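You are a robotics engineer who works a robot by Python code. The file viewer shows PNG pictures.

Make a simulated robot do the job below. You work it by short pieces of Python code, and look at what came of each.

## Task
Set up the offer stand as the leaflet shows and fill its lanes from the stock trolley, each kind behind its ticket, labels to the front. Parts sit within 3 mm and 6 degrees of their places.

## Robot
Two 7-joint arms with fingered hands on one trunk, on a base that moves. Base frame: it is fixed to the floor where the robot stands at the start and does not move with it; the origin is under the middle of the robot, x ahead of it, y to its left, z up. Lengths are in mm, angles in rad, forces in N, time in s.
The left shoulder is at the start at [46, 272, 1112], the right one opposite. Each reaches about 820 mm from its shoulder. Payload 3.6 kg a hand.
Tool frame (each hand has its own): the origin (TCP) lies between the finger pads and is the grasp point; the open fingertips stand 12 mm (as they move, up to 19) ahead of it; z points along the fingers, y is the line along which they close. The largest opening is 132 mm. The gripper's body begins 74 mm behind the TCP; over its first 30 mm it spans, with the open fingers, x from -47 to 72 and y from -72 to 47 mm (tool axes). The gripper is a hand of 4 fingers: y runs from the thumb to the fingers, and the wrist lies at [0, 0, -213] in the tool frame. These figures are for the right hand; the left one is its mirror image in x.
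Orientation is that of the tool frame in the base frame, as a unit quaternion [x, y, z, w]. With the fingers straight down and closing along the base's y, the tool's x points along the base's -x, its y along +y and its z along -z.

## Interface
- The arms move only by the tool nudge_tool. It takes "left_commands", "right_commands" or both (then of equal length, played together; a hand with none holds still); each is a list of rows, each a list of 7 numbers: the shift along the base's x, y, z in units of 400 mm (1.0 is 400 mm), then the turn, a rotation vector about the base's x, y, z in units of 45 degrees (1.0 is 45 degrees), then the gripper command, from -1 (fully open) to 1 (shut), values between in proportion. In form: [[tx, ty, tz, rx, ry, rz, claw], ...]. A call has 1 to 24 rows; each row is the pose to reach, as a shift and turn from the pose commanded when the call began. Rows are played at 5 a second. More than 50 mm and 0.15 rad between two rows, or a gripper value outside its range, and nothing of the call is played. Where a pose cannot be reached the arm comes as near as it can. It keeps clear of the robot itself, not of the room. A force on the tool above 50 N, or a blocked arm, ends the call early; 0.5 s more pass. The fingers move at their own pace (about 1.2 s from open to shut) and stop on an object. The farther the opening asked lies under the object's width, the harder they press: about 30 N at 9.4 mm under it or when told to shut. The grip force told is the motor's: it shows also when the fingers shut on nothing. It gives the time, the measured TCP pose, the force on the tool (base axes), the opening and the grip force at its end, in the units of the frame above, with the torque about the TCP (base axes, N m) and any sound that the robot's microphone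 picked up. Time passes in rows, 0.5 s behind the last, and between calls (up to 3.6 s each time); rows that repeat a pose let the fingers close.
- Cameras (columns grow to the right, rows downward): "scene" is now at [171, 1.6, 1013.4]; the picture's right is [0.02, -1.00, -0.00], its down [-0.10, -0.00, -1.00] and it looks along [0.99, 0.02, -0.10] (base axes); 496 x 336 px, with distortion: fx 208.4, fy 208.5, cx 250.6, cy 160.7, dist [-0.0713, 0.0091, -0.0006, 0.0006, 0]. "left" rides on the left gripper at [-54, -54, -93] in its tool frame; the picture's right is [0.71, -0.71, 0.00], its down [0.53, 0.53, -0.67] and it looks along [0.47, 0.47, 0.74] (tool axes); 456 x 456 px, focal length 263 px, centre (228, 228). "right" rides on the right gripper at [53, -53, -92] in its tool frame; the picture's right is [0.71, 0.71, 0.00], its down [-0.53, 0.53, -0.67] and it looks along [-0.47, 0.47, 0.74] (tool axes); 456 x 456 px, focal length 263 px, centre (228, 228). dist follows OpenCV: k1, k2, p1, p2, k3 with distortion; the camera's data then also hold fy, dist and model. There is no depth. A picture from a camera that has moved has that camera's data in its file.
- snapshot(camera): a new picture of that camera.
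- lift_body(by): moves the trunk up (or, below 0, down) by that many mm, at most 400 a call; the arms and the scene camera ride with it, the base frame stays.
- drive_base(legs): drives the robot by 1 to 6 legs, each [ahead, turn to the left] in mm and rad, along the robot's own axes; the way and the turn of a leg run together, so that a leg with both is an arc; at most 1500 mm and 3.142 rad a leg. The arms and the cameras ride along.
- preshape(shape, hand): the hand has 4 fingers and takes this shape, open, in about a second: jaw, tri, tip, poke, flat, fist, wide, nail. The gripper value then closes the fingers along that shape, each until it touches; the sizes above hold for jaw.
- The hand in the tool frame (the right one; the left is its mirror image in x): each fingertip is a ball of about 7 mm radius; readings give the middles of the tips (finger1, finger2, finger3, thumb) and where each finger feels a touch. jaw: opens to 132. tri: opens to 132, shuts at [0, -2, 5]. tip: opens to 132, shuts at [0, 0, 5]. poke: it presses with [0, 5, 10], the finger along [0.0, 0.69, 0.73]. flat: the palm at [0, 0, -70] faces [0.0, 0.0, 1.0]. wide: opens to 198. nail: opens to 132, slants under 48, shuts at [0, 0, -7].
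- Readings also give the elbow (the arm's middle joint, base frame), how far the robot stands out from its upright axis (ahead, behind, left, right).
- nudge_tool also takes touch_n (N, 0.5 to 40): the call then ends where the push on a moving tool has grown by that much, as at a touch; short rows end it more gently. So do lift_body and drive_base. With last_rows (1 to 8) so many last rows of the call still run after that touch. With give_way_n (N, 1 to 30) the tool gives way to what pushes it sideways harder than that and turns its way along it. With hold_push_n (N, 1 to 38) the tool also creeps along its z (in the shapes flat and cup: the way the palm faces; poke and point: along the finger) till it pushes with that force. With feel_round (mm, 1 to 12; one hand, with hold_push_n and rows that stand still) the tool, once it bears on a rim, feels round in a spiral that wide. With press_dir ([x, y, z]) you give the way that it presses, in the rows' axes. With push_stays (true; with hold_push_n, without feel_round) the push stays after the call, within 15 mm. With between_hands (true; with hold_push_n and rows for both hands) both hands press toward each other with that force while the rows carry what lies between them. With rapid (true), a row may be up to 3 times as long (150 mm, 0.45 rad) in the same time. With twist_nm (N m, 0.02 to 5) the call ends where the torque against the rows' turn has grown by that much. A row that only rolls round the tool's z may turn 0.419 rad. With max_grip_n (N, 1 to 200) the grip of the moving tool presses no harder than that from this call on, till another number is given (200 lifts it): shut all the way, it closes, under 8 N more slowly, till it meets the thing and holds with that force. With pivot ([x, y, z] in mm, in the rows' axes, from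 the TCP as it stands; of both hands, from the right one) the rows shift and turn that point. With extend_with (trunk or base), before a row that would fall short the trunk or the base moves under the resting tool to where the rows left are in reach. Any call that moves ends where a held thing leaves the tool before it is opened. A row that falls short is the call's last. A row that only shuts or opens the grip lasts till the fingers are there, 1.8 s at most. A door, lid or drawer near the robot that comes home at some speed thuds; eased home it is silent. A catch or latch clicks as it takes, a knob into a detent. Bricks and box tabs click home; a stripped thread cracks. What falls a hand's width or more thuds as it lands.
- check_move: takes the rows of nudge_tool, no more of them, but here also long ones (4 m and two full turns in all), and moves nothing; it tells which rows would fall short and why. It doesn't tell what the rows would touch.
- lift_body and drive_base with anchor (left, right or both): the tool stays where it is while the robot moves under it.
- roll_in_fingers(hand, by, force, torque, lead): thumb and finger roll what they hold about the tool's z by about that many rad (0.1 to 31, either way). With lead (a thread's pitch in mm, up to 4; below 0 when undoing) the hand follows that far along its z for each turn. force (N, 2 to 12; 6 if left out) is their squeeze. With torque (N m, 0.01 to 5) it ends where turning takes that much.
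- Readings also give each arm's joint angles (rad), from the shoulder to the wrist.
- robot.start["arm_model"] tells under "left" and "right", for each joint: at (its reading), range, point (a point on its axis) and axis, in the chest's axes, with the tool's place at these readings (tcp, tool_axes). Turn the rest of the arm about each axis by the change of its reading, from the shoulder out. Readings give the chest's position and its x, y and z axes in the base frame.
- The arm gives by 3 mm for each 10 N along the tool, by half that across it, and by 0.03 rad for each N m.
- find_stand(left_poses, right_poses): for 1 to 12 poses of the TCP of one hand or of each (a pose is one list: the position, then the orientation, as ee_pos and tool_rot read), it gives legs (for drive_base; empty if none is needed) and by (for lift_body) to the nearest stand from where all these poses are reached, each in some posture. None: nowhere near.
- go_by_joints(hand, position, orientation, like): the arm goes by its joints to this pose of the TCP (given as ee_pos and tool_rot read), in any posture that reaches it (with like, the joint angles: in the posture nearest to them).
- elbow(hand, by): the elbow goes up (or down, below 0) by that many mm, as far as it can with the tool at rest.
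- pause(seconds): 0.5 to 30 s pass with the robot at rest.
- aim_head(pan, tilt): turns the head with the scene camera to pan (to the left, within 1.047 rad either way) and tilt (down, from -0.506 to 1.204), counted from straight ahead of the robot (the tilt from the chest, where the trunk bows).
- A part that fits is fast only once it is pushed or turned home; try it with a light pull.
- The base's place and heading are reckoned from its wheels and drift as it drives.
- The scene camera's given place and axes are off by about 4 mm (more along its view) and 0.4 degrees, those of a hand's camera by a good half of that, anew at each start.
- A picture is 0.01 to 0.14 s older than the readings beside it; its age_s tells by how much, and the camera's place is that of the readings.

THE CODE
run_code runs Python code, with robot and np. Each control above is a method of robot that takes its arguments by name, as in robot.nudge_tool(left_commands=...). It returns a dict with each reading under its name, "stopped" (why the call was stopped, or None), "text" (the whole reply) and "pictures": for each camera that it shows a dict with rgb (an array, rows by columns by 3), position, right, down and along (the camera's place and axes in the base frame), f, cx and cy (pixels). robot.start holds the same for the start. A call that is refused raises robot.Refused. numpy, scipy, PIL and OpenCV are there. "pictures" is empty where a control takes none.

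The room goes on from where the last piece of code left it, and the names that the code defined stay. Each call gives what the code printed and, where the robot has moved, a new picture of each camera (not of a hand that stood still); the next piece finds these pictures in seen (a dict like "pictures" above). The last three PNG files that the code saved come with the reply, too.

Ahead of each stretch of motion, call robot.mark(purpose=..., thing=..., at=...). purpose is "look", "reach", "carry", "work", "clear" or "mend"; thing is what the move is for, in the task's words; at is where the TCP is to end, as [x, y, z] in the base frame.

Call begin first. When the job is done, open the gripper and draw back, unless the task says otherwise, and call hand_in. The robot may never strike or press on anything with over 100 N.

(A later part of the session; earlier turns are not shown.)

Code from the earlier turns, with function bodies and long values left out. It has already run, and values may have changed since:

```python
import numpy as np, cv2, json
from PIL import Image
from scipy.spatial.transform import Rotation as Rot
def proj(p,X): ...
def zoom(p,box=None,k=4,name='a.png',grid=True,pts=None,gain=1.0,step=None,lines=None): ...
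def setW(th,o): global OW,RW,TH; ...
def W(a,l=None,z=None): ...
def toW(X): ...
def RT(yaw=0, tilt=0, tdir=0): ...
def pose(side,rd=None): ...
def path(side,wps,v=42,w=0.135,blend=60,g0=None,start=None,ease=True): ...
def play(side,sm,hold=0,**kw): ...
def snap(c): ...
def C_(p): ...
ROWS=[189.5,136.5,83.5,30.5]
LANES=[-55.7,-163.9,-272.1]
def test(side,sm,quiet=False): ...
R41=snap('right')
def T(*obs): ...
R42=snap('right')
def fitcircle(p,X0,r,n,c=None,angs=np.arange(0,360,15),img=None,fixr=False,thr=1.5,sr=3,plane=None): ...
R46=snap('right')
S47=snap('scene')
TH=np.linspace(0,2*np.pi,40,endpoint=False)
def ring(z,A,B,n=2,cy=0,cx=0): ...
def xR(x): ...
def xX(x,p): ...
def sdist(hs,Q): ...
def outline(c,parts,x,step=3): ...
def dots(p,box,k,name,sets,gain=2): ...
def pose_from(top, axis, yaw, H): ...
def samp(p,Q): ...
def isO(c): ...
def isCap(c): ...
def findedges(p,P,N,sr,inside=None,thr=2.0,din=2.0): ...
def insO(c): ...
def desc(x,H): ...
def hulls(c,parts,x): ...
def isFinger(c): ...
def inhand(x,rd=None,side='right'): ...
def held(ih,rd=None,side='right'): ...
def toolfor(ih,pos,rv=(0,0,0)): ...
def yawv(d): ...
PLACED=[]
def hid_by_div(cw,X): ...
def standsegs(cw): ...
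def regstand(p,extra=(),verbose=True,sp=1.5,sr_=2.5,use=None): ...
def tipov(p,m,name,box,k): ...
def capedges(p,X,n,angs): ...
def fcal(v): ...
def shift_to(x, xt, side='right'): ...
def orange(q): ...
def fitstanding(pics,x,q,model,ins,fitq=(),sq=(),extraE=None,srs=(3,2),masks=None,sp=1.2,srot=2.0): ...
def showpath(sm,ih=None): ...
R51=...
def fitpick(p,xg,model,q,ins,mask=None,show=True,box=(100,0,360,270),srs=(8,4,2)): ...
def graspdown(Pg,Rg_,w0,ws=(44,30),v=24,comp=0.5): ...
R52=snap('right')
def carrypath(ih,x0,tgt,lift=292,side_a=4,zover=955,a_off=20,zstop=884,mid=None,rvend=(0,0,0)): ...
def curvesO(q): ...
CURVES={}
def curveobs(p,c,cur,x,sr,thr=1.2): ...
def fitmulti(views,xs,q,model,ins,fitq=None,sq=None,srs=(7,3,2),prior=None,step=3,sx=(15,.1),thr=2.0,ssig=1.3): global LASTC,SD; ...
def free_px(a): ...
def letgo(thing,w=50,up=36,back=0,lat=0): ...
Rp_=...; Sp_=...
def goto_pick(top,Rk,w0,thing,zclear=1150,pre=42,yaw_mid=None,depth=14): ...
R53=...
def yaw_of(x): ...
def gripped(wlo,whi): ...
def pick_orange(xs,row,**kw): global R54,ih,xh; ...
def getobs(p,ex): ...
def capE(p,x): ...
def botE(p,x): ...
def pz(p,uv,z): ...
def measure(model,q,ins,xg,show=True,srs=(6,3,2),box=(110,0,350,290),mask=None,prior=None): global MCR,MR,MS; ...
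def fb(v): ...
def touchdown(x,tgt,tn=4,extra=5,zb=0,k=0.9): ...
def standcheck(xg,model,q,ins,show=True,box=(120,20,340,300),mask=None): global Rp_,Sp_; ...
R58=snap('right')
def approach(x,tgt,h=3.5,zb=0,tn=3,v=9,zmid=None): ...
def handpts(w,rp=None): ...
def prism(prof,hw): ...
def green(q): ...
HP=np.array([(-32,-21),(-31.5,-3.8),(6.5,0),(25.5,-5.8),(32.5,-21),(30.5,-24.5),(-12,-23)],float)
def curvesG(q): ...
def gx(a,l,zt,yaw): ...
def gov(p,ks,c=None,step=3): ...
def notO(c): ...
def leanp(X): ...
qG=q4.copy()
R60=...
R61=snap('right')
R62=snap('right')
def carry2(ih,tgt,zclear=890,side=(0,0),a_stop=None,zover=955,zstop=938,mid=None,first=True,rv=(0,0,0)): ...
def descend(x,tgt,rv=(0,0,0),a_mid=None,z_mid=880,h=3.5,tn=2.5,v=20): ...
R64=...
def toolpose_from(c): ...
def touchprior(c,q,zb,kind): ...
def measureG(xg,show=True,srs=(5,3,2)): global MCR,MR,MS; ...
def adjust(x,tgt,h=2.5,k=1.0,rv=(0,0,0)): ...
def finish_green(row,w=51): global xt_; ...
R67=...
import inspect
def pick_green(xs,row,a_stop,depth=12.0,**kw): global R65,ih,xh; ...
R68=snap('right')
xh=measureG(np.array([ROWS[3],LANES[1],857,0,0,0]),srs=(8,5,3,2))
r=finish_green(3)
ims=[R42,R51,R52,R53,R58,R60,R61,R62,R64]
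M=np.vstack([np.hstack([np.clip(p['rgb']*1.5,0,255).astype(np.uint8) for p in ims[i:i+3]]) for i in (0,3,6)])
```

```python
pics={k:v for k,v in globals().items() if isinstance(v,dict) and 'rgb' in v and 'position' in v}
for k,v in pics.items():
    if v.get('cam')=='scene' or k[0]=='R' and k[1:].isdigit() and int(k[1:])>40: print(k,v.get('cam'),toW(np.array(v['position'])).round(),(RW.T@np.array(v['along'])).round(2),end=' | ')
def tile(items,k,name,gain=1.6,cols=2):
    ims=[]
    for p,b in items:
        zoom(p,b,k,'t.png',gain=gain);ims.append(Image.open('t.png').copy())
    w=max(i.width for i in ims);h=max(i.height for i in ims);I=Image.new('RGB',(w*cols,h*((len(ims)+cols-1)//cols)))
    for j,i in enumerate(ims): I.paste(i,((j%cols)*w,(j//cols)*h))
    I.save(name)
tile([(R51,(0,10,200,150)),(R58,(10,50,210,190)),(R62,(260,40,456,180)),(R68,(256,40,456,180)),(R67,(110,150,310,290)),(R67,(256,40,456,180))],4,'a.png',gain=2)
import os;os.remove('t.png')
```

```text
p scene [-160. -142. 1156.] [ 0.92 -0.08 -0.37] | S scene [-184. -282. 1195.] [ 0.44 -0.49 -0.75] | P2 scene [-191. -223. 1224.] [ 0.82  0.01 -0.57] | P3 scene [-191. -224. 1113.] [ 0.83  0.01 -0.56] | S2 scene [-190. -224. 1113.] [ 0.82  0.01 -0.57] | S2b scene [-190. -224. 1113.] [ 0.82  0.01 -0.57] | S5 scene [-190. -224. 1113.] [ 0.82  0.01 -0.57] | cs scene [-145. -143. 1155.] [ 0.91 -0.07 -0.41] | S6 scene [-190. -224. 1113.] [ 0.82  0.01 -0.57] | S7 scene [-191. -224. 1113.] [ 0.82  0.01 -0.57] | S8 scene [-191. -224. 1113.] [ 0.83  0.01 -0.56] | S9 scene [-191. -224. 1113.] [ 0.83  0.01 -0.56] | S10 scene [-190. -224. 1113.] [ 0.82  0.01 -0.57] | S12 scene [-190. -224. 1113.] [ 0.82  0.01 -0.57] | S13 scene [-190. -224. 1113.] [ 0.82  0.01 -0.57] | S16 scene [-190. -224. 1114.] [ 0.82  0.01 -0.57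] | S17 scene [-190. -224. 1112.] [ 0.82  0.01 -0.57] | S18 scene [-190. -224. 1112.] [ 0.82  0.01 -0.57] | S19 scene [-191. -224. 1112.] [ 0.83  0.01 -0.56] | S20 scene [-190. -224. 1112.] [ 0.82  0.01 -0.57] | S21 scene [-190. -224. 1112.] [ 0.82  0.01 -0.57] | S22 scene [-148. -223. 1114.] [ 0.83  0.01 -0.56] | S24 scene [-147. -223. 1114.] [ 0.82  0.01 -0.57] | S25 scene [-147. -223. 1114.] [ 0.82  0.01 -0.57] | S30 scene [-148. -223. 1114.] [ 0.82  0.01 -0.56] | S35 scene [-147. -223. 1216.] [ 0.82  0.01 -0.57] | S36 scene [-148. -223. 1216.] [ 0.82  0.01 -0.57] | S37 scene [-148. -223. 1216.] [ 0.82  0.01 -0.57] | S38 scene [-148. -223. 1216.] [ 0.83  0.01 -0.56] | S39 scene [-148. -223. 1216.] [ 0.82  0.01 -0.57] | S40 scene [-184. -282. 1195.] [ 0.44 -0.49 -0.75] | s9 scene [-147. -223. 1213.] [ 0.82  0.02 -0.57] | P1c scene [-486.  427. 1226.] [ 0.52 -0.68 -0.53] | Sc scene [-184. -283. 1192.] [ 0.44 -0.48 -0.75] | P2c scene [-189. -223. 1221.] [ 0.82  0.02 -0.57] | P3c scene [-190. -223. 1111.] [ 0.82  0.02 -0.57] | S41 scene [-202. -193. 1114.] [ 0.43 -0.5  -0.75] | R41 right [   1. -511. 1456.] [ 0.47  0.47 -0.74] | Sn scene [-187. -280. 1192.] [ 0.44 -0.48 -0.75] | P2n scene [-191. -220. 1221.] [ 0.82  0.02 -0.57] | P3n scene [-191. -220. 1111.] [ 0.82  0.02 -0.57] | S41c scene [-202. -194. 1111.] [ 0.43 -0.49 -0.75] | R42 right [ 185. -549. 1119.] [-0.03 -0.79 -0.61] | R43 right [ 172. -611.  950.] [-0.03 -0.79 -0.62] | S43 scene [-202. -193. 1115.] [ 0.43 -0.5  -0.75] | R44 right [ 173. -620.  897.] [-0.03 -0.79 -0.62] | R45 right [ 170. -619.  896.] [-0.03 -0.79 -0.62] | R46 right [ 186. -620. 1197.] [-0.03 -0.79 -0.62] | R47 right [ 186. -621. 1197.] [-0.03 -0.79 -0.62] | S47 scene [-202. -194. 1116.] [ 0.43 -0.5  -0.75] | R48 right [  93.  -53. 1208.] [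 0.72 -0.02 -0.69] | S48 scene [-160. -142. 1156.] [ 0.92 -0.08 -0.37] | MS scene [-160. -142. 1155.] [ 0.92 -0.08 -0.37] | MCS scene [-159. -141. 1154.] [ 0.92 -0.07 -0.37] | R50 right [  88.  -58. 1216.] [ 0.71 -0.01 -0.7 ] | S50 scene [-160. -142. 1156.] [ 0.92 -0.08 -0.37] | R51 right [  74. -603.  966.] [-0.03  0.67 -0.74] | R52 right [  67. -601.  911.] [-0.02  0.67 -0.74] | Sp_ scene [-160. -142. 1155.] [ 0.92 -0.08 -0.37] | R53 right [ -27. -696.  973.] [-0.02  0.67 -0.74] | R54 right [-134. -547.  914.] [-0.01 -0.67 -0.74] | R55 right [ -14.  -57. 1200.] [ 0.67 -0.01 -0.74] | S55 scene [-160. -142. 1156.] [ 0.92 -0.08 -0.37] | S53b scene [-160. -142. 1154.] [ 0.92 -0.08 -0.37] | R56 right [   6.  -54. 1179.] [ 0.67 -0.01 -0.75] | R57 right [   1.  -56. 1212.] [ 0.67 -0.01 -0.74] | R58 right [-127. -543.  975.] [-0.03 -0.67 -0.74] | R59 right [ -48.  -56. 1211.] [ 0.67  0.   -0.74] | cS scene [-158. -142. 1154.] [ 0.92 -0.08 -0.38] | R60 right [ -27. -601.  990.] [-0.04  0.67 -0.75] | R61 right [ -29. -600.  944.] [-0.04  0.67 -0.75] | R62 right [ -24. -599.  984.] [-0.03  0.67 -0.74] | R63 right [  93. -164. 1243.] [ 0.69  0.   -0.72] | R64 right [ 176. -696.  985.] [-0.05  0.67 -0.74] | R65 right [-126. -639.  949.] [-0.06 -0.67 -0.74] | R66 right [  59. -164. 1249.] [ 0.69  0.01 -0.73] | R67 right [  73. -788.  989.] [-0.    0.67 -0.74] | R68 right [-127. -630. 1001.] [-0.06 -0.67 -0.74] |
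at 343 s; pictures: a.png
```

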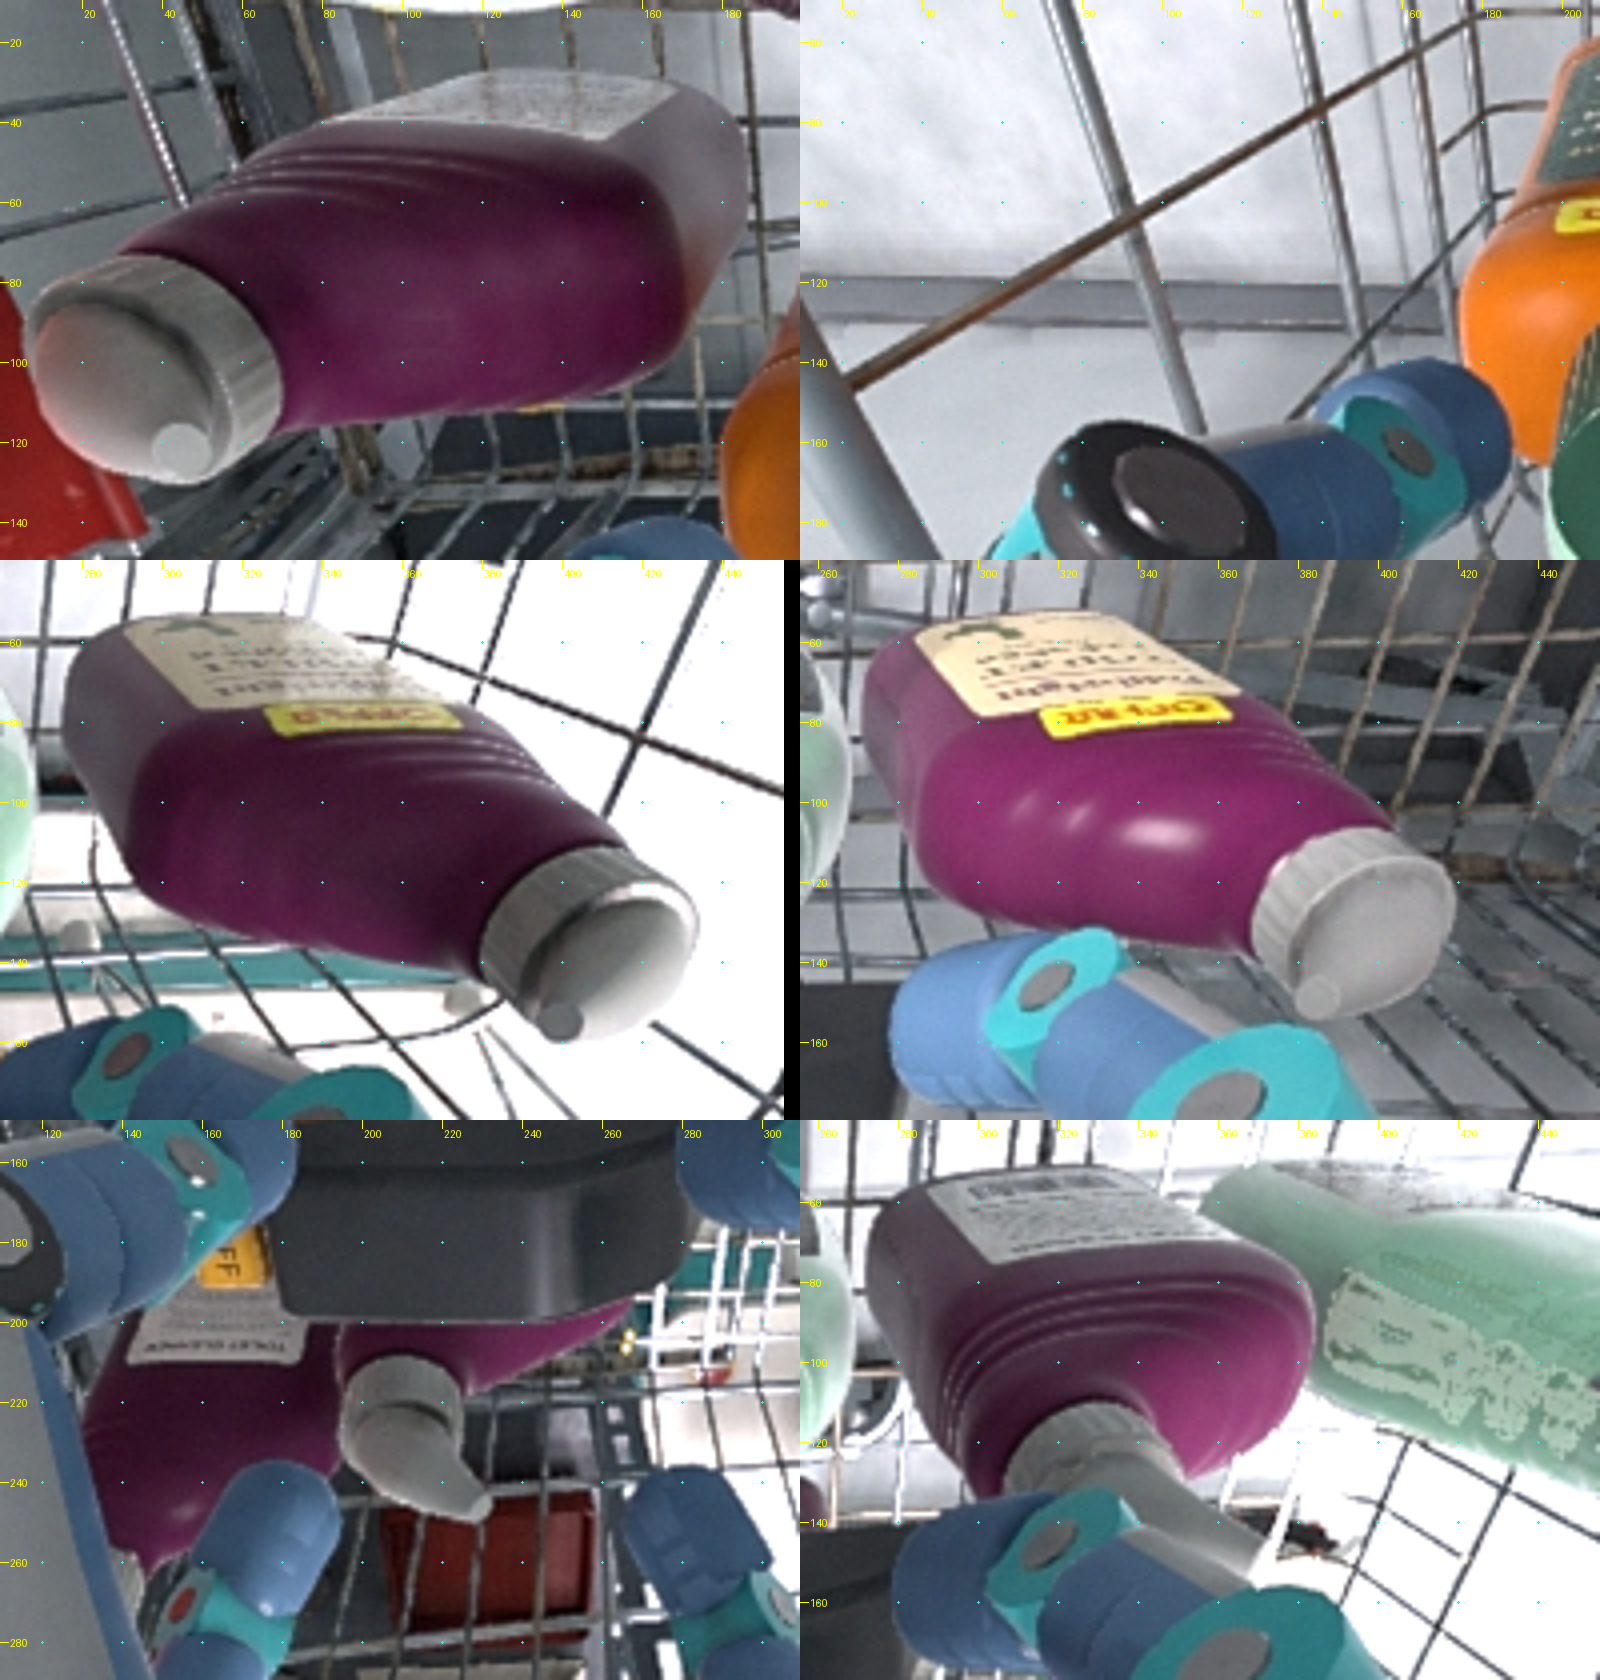

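```python
def ctr(p,Xw,r=35):
    u=proj(C_(p) if p['cam']!='scene' else p,W(Xw)[None])[0];return (int(u[0]-r),int(u[1]-r),int(u[0]+r),int(u[1]+r))
it=[(Sp_,(380,215,496,330)),(S47,ctr(S47,(180,-550,760),58)),(S47,ctr(S47,(80,-620,760),58)),(R42,(40,0,156,116)),(R41,ctr(R41,(180,-550,760),58)),(R46,ctr(R46,(-30,-700,760),58))]
print([b for _,b in it])
tile(it[:5],6,'a.png',gain=2.2,cols=3)
zoom(S47,None,3,'b.png',gain=2);os.remove('t.png')
```

```text
[(380, 215, 496, 330), (174, 49, 290, 165), (216, 52, 332, 168), (40, 0, 156, 116), (100, -4, 216, 111), (19, -61, 135, 54)]
at 343 s; pictures: b.png
```

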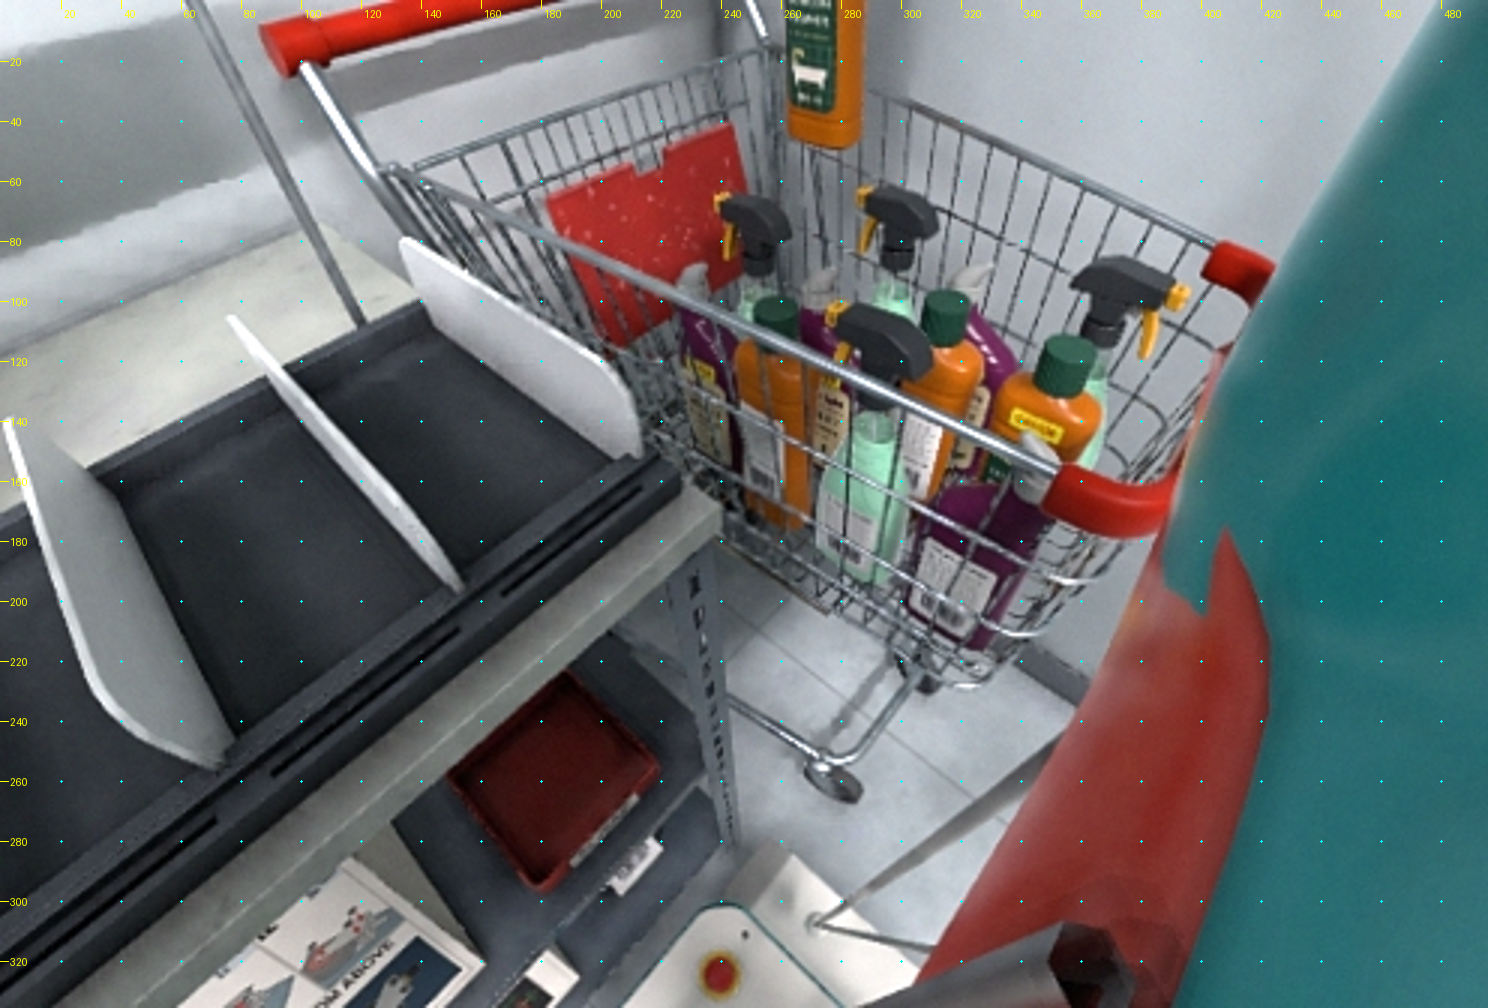

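View a.png

```text
The path a.png is not an absolute path, it should start with `/`. Maybe you meant /a.png?
```

```python
print(os.getcwd());tile(it[:4],7,'c.png',gain=2.2,cols=2)
```

```text
/workdir/runs/start0
at 343 s; pictures: t.png, c.png
```

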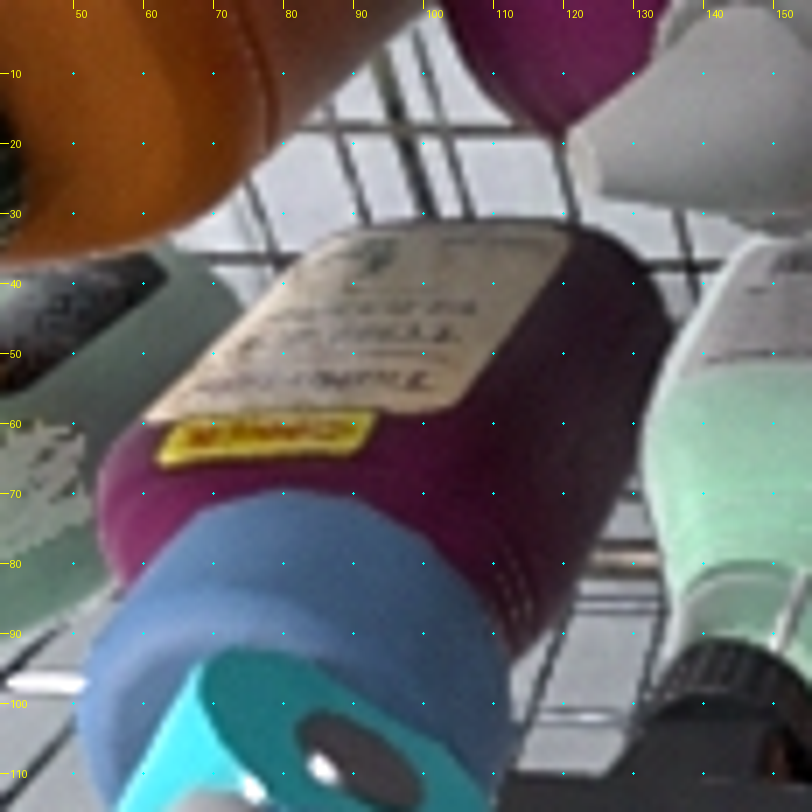

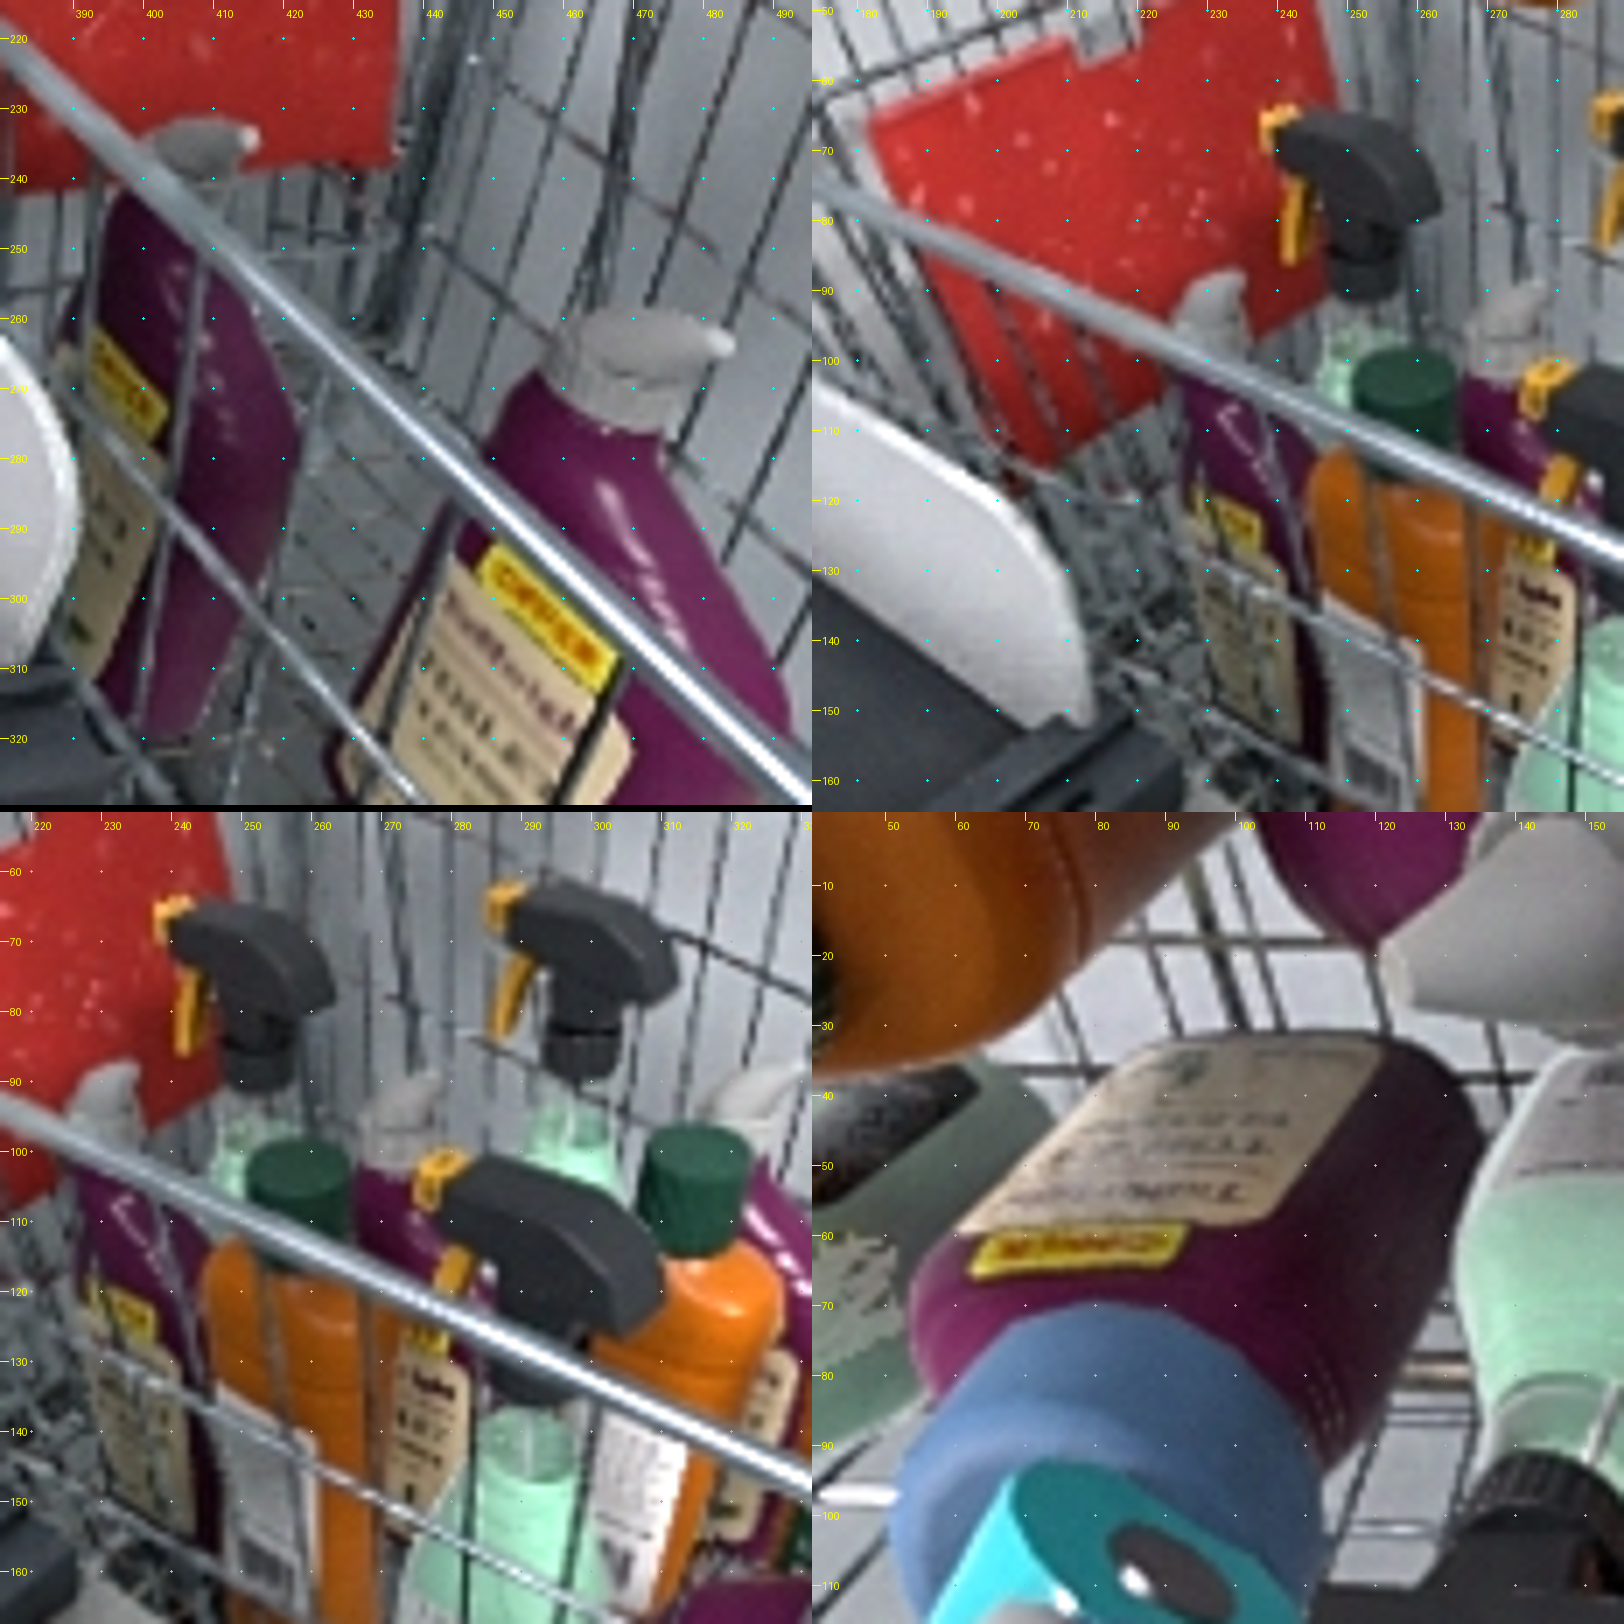

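```python
names_P='H A B n hs cy zc rc hc phi ty rk r1 f1 f2 g1 g2'.split()
qP=np.array([232,44,25,3.2,125,24,188,16,15,0.0,3,13.5,11,.88,.5,.97,.9])
def _ringc(c,u,r,n=None):
    e1=np.array([1.,0,0]);e2=np.cross(u,e1);return np.array(c)+r*(np.cos(TH)[:,None]*e1+np.sin(TH)[:,None]*e2)
def capP(q):
    H,A,B,n,hs,cy,zc,rc,hc,phi,ty,rk,r1=q[:13]
    u=np.array([0,-np.sin(phi),np.cos(phi)]);c0=np.array([0,cy,zc]);c1=c0+hc*u;tip=np.array([0,ty,H-2.])
    d=tip-c1;L=np.linalg.norm(d);v=d/L;v2=2*v-u;v2/=np.linalg.norm(v2)
    cm=c1+.42*L*(v+u)/np.linalg.norm(v+u)
    return [np.r_[_ringc(c0,u,rc),_ringc(c1,u,rc)],np.r_[_ringc(c1,u,rk),_ringc(cm,v,r1)],np.r_[_ringc(cm,v,r1),_ringc(tip,v2,3.6)]]
def bodyP(q):
    H,A,B,n,hs,cy,zc,rc,hc,phi,ty,rk,r1,f1,f2,g1,g2=q
    R_=[ring(0,A-3,B-3,n),ring(5,A,B,n),ring(hs,A,B,n)];rn=14.5
    for u,f,g in((.25,f1,g1),(.55,f2,g2),(.85,.12,.3),(1,0,0)):
        ylo=(cy-rn)+(-A-(cy-rn))*f;yhi=(cy+rn)+(A-(cy+rn))*g
        R_.append(ring(hs+(zc-hs)*u,(yhi-ylo)/2,rn+(B-rn)*f**.7,2+(n-2)*f,cy=(yhi+ylo)/2))
    return [np.r_[a,b] for a,b in zip(R_[:-1],R_[1:])]
def purple(q): return bodyP(q)+capP(q)
def poseP(tip,yaw,q,axis=(0.044,0,1)):
    x=pose_from((0,0,0),axis,yaw,0);x[:3]=np.array(tip)-Rot.from_rotvec(x[3:]).apply([0,q[10],q[0]]);return x
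XP={1:poseP((177,-554,817),-90,qP),2:poseP((74,-620,824),-90,qP),3:poseP((-30,-697,830),-90,qP),4:poseP((-143,-527,831),90,qP)}
# tips by triangulation
print('P3',T((C_(R68),(384.8,149.5)),(C_(R67),(374,152))))
print('P4',T((C_(R62),(399.5,155)),(C_(R67),(230.5,245.5))))
def tileov(items,k,name,q,gain=1.8,cols=3,r=None,Es=None):
    ims=[]
    for j,(p,x) in enumerate(items):
        c=C_(p);P=outline(c,purple(q),x,2)[0];Pc=outline(c,capP(q),x,2)[0];m=(P.min(0)+P.max(0))/2;rr=r or 95
        x0=int(np.clip(m[0]-rr,0,456-2*rr));y0=int(np.clip(m[1]-rr*.7,0,456-1.4*rr))
        dots(p,(x0,y0,x0+2*rr,y0+int(1.4*rr)),k,'t.png',[(P,'cyan'),(Pc,'yellow')]+([(e,'red') for e in Es[j]] if Es else []),gain=gain);ims.append(Image.open('t.png').copy())
    w=max(i.width for i in ims);h=max(i.height for i in ims);I=Image.new('RGB',(w*cols,h*((len(ims)+cols-1)//cols)))
    for j,i in enumerate(ims): I.paste(i,((j%cols)*w,(j//cols)*h))
    I.save(name);os.remove('t.png')
VP=[(R51,1),(R53,2),(R64,2),(R68,3),(R67,3),(R60,4),(R62,4),(R67,4),(R65,3)]
tileov([(p,XP[k]) for p,k in VP],3,'a.png',qP)
```

```text
P3 (array([ -29.61, -709.26,  830.79]), [[4.0, -3.1], [3.9, -3.2]])
P4 (array([  39.12, -669.82,  972.63]), [[270.3, 484.5], [104.2, 191.7]])
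at 343 s; pictures: a.png
```

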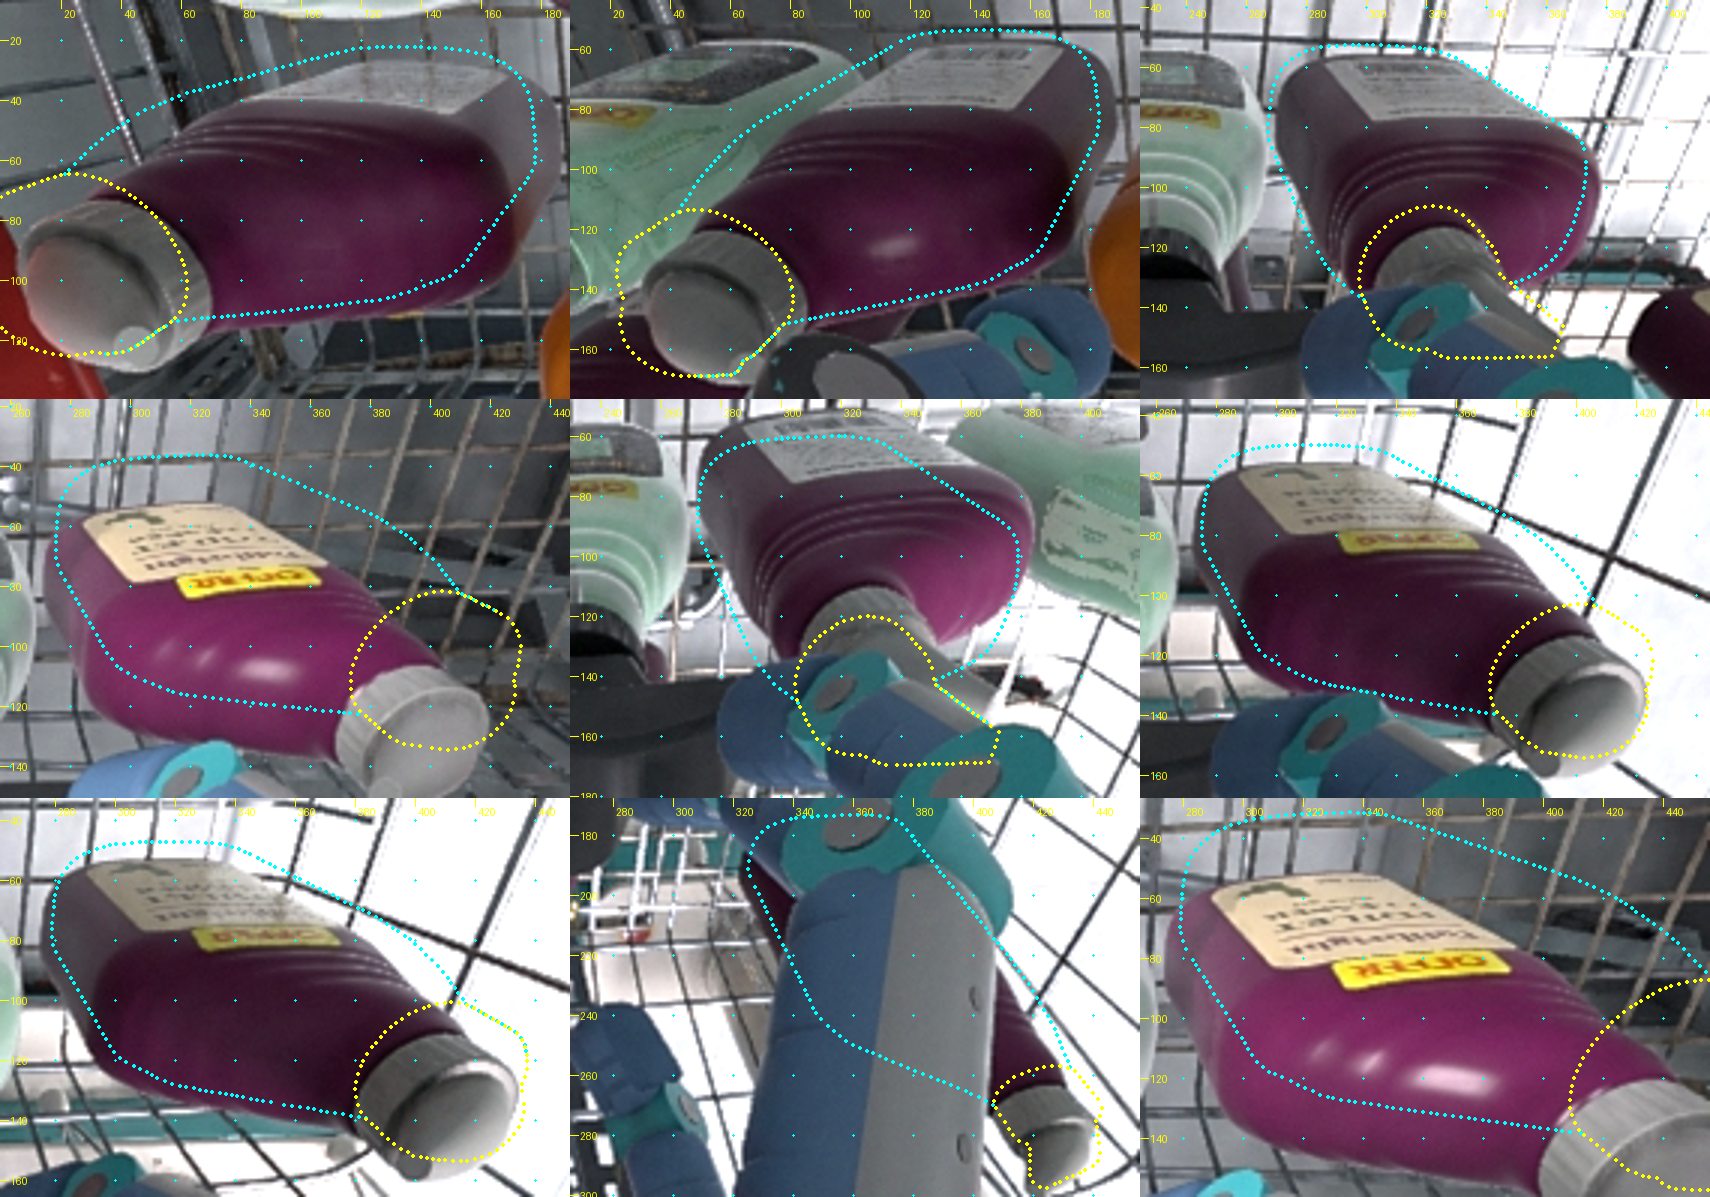

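```python
from scipy.optimize import least_squares
def tp(pts,box,off): return (np.array(pts,float)-off)/4-.5+box
OB=[(R51,1,tp([(23,325),(35,290),(75,268),(130,256),(185,256),(235,285),(268,335),(283,390),(272,432),(235,465),(190,485),(130,475),(70,445),(35,395)],(0,10),(0,0)),
 tp([(135,235),(200,205),(280,142),(350,105),(440,78),(520,68),(620,72),(690,88),(735,125),(747,170),(738,220),(700,310),(670,365),(620,390),(520,408),(400,420),(290,432)],(0,10),(0,0)),tp((180,450),(0,10),(0,0))),
(R62,4,tp([(482,955),(490,910),(530,868),(585,847),(635,848),(680,880),(698,920),(690,965),(660,1015),(600,1038),(555,1040),(515,1008)],(260,40),(0,560)),
 tp([(470,978),(380,960),(280,940),(200,918),(145,880),(110,810),(75,750),(65,700),(80,655),(125,620),(200,612),(300,615),(350,642),(430,690),(510,745),(570,800),(620,835)],(260,40),(0,560)),tp((560,1020),(260,40),(0,560))),
(R68,3,tp([(1253,925),(1262,885),(1300,848),(1350,830),(1400,832),(1440,862),(1455,900),(1445,945),(1415,990),(1365,1012),(1320,1018),(1285,990),(1260,960)],(256,40),(800,560)),
 tp([(1245,950),(1150,942),(1050,930),(980,905),(930,855),(905,790),(870,740),(862,695),(880,655),(920,622),(1000,612),(1100,614),(1160,645),(1240,692),(1310,745),(1370,800)],(256,40),(800,560)),tp((1318,998),(256,40),(800,560))),
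(R67,2,tp([(340,1420),(348,1380),(375,1360),(410,1355),(448,1370),(462,1400),(462,1440),(478,1475),(492,1505),(475,1522),(420,1505),(370,1485),(345,1455)],(110,150),(0,1120)),np.zeros((0,2)),tp((484,1507),(110,150),(0,1120))),
(R67,3,tp([(1005,1490),(1020,1440),(1060,1410),(1105,1402),(1150,1420),(1180,1460),(1210,1500),(1255,1542)],(256,40),(800,1120)),
 tp([(975,1485),(935,1410),(900,1335),(870,1265),(875,1215),(920,1182),(1000,1167),(1100,1165),(1150,1185),(1230,1235),(1295,1275),(1315,1330),(1295,1400),(1250,1450),(1195,1478)],(256,40),(800,1120)),None)]
CC={id(p):C_(p) for p,*_ in OB}
sqP=np.array([8,3,2,.6,15,4,8,2,4,.25,6,2,2,.1,.15,.1,.15]);q0=qP.copy()
ks=[1,2,3,4]
def resP(v):
    q=q0+v[:17]*sqP;r=[v[:17]];X={}
    for i,k in enumerate(ks):
        d=v[17+3*i:20+3*i];a=XP0[k][0]+d[0]*5;l=XP0[k][1]+d[1]*5
        x=pose_from((a,l,588.7-.044*a),(0.044,0,1),(90 if k==4 else -90)+d[2]*3,0);X[k]=x;r.append(d*.3)
    for j,(p,k,cp,bd,tip) in enumerate(OB):
        c=CC[id(p)];x=X[k].copy();d=v[29+3*j:32+3*j];x[:3]+=d*1.5;r.append(d)
        r.append(sdist(hulls(c,capP(q),x),cp)/.7)
        if len(bd): r.append(sdist(hulls(c,purple(q),x),bd)/.9)
        if tip is not None: r.append((proj(c,xX(x,[[0,q[10],q[0]-2]]))[0]-tip)/.7)
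    resP.X=X;resP.q=q
    return np.concatenate(r)
XP0={k:XP[k].copy() for k in XP};XP0[3][1]=-709
s=least_squares(resP,np.zeros(29+15),diff_step=None,loss='soft_l1',f_scale=2,x_scale=1,max_nfev=40,jac=lambda v:(lambda r0:np.array([(resP(v+e*.01)-r0)/.01 for e in np.eye(len(v))]).T)(resP(v)))
r_=resP(s.x);qP=resP.q.copy();XP=dict(resP.X);sd=np.sqrt(np.diag(np.linalg.inv(s.jac.T@s.jac)))
print({n:(round(a,2),round(b,2)) for n,a,b in zip(names_P,qP,sd[:17]*sqP)},np.std(r_));print(s.x[29:].reshape(-1,3)*1.5)
for k in XP: print(k,desc(XP[k],qP[0]))
VP=[(R51,1),(R53,2),(R64,2),(R68,3),(R67,3),(R60,4),(R62,4),(R67,2),(R64,1)]
tileov([(p,XP[k]) for p,k in VP],3,'a.png',qP)
```

```text
{'H': (np.float64(238.59), np.float64(1.13)), 'A': (np.float64(43.24), np.float64(0.67)), 'B': (np.float64(24.32), np.float64(0.56)), 'n': (np.float64(3.11), np.float64(0.2)), 'hs': (np.float64(126.84), np.float64(3.11)), 'cy': (np.float64(26.77), np.float64(0.49)), 'zc': (np.float64(196.76), np.float64(1.38)), 'rc': (np.float64(15.42), np.float64(0.19)), 'hc': (np.float64(14.65), np.float64(0.71)), 'phi': (np.float64(0.09), np.float64(0.02)), 'ty': (np.float64(6.06), np.float64(0.43)), 'rk': (np.float64(15.5), np.float64(0.19)), 'r1': (np.float64(9.29), np.float64(0.32)), 'f1': (np.float64(0.91), np.float64(0.02)), 'f2': (np.float64(0.43), np.float64(0.03)), 'g1': (np.float64(0.96), np.float64(0.1)), 'g2': (np.float64(0.82), np.float64(0.15))} 0.9992623030010737
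[[-0.05  0.03  0.69]
 [-0.05  0.04 -1.85]
 [-0.55 -3.04 -0.26]
 [-0.06  0.01  0.46]
 [ 0.59  3.01  1.62]]
1 bottom [ 153.2 -550.4  582. ] top [ 163.7 -550.4  820.3] lean(a,l) [2.52 0.  ] yaw -93.4
2 bottom [  54.9 -617.4  586.3] top [  65.4 -617.4  824.6] lean(a,l) [ 2.52 -0.  ] yaw -86.9
3 bottom [ -44.9 -710.2  590.7] top [ -34.5 -710.2  829. ] lean(a,l) [2.52 0.  ] yaw -88.4
4 bottom [-147.9 -522.1  595.2] top [-137.4 -522.1  833.6] lean(a,l) [2.52 0.  ] yaw 89.8
at 343 s; pictures: a.png
```

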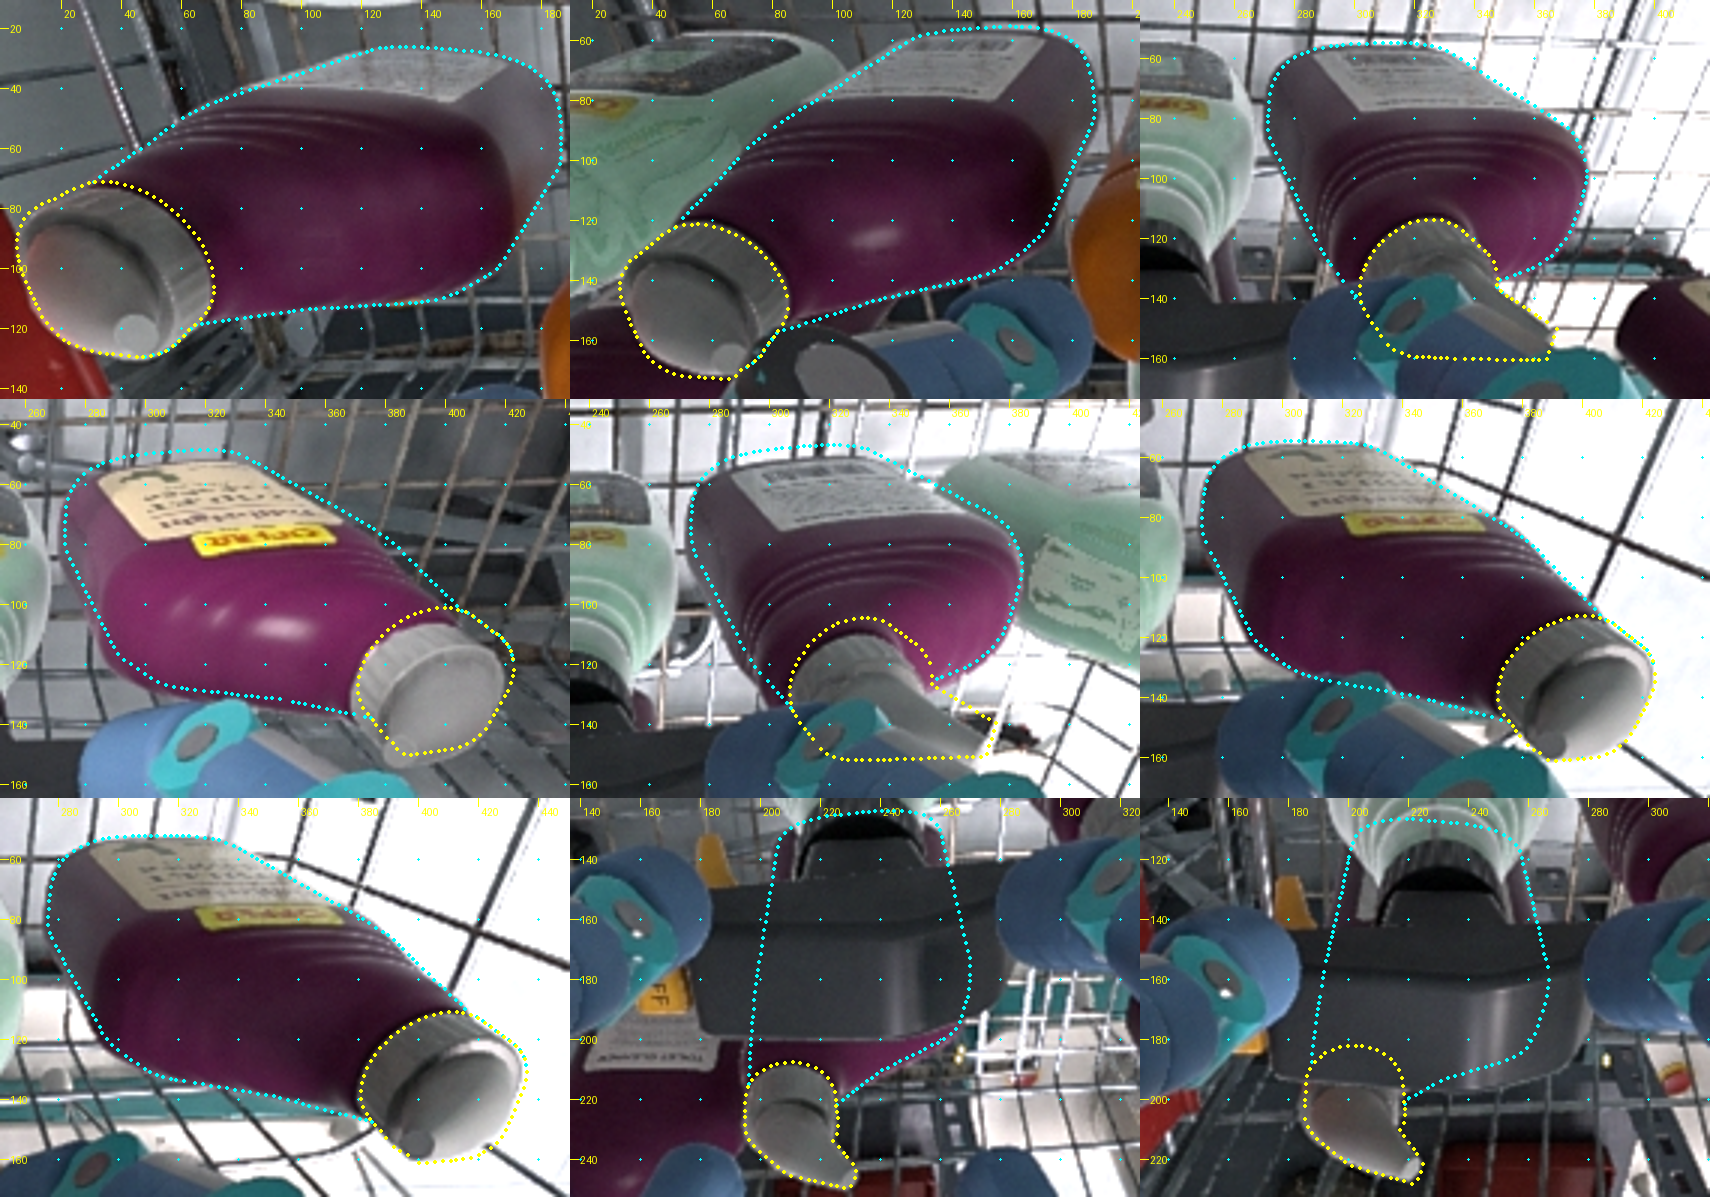

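```python
def colC(q): return np.array([0,q[5]-np.sin(q[9])*q[8]/2,q[6]+q[8]/2])
def curP(q):
    phi=q[9];u=np.array([0,-np.sin(phi),np.cos(phi)]);e1=np.array([1.,0,0]);e2=np.cross(u,e1);t=np.pi+np.radians(np.linspace(-24,24,7))
    return np.array([0,q[5],q[6]])+q[7]*(np.cos(t)[:,None]*e1+np.sin(t)[:,None]*e2),-np.sin(t)[:,None]*e1+np.cos(t)[:,None]*e2
CURVES['purple']=curP
print(colC(qP),HP)
S_=snap('scene');cS_=regstand(S_,[]) if False else C_(S_)
zoom(S_,(180,0,340,170),6,'a.png',gain=1.7)
zoom(Rp_,(130,110,230,320),6,'b.png',gain=1.7)
print(toW(pose('right')[0]))
```

```text
[  0.    26.14 204.09] [[-33.5 -21. ]
 [-33.   -3.8]
 [  6.5   0. ]
 [ 25.5  -5.8]
 [ 32.5 -21. ]
 [ 30.5 -24.5]
 [-12.  -23. ]]
[  33.2  -160.23 1150.12]
at 343 s; pictures: a.png, b.png
```

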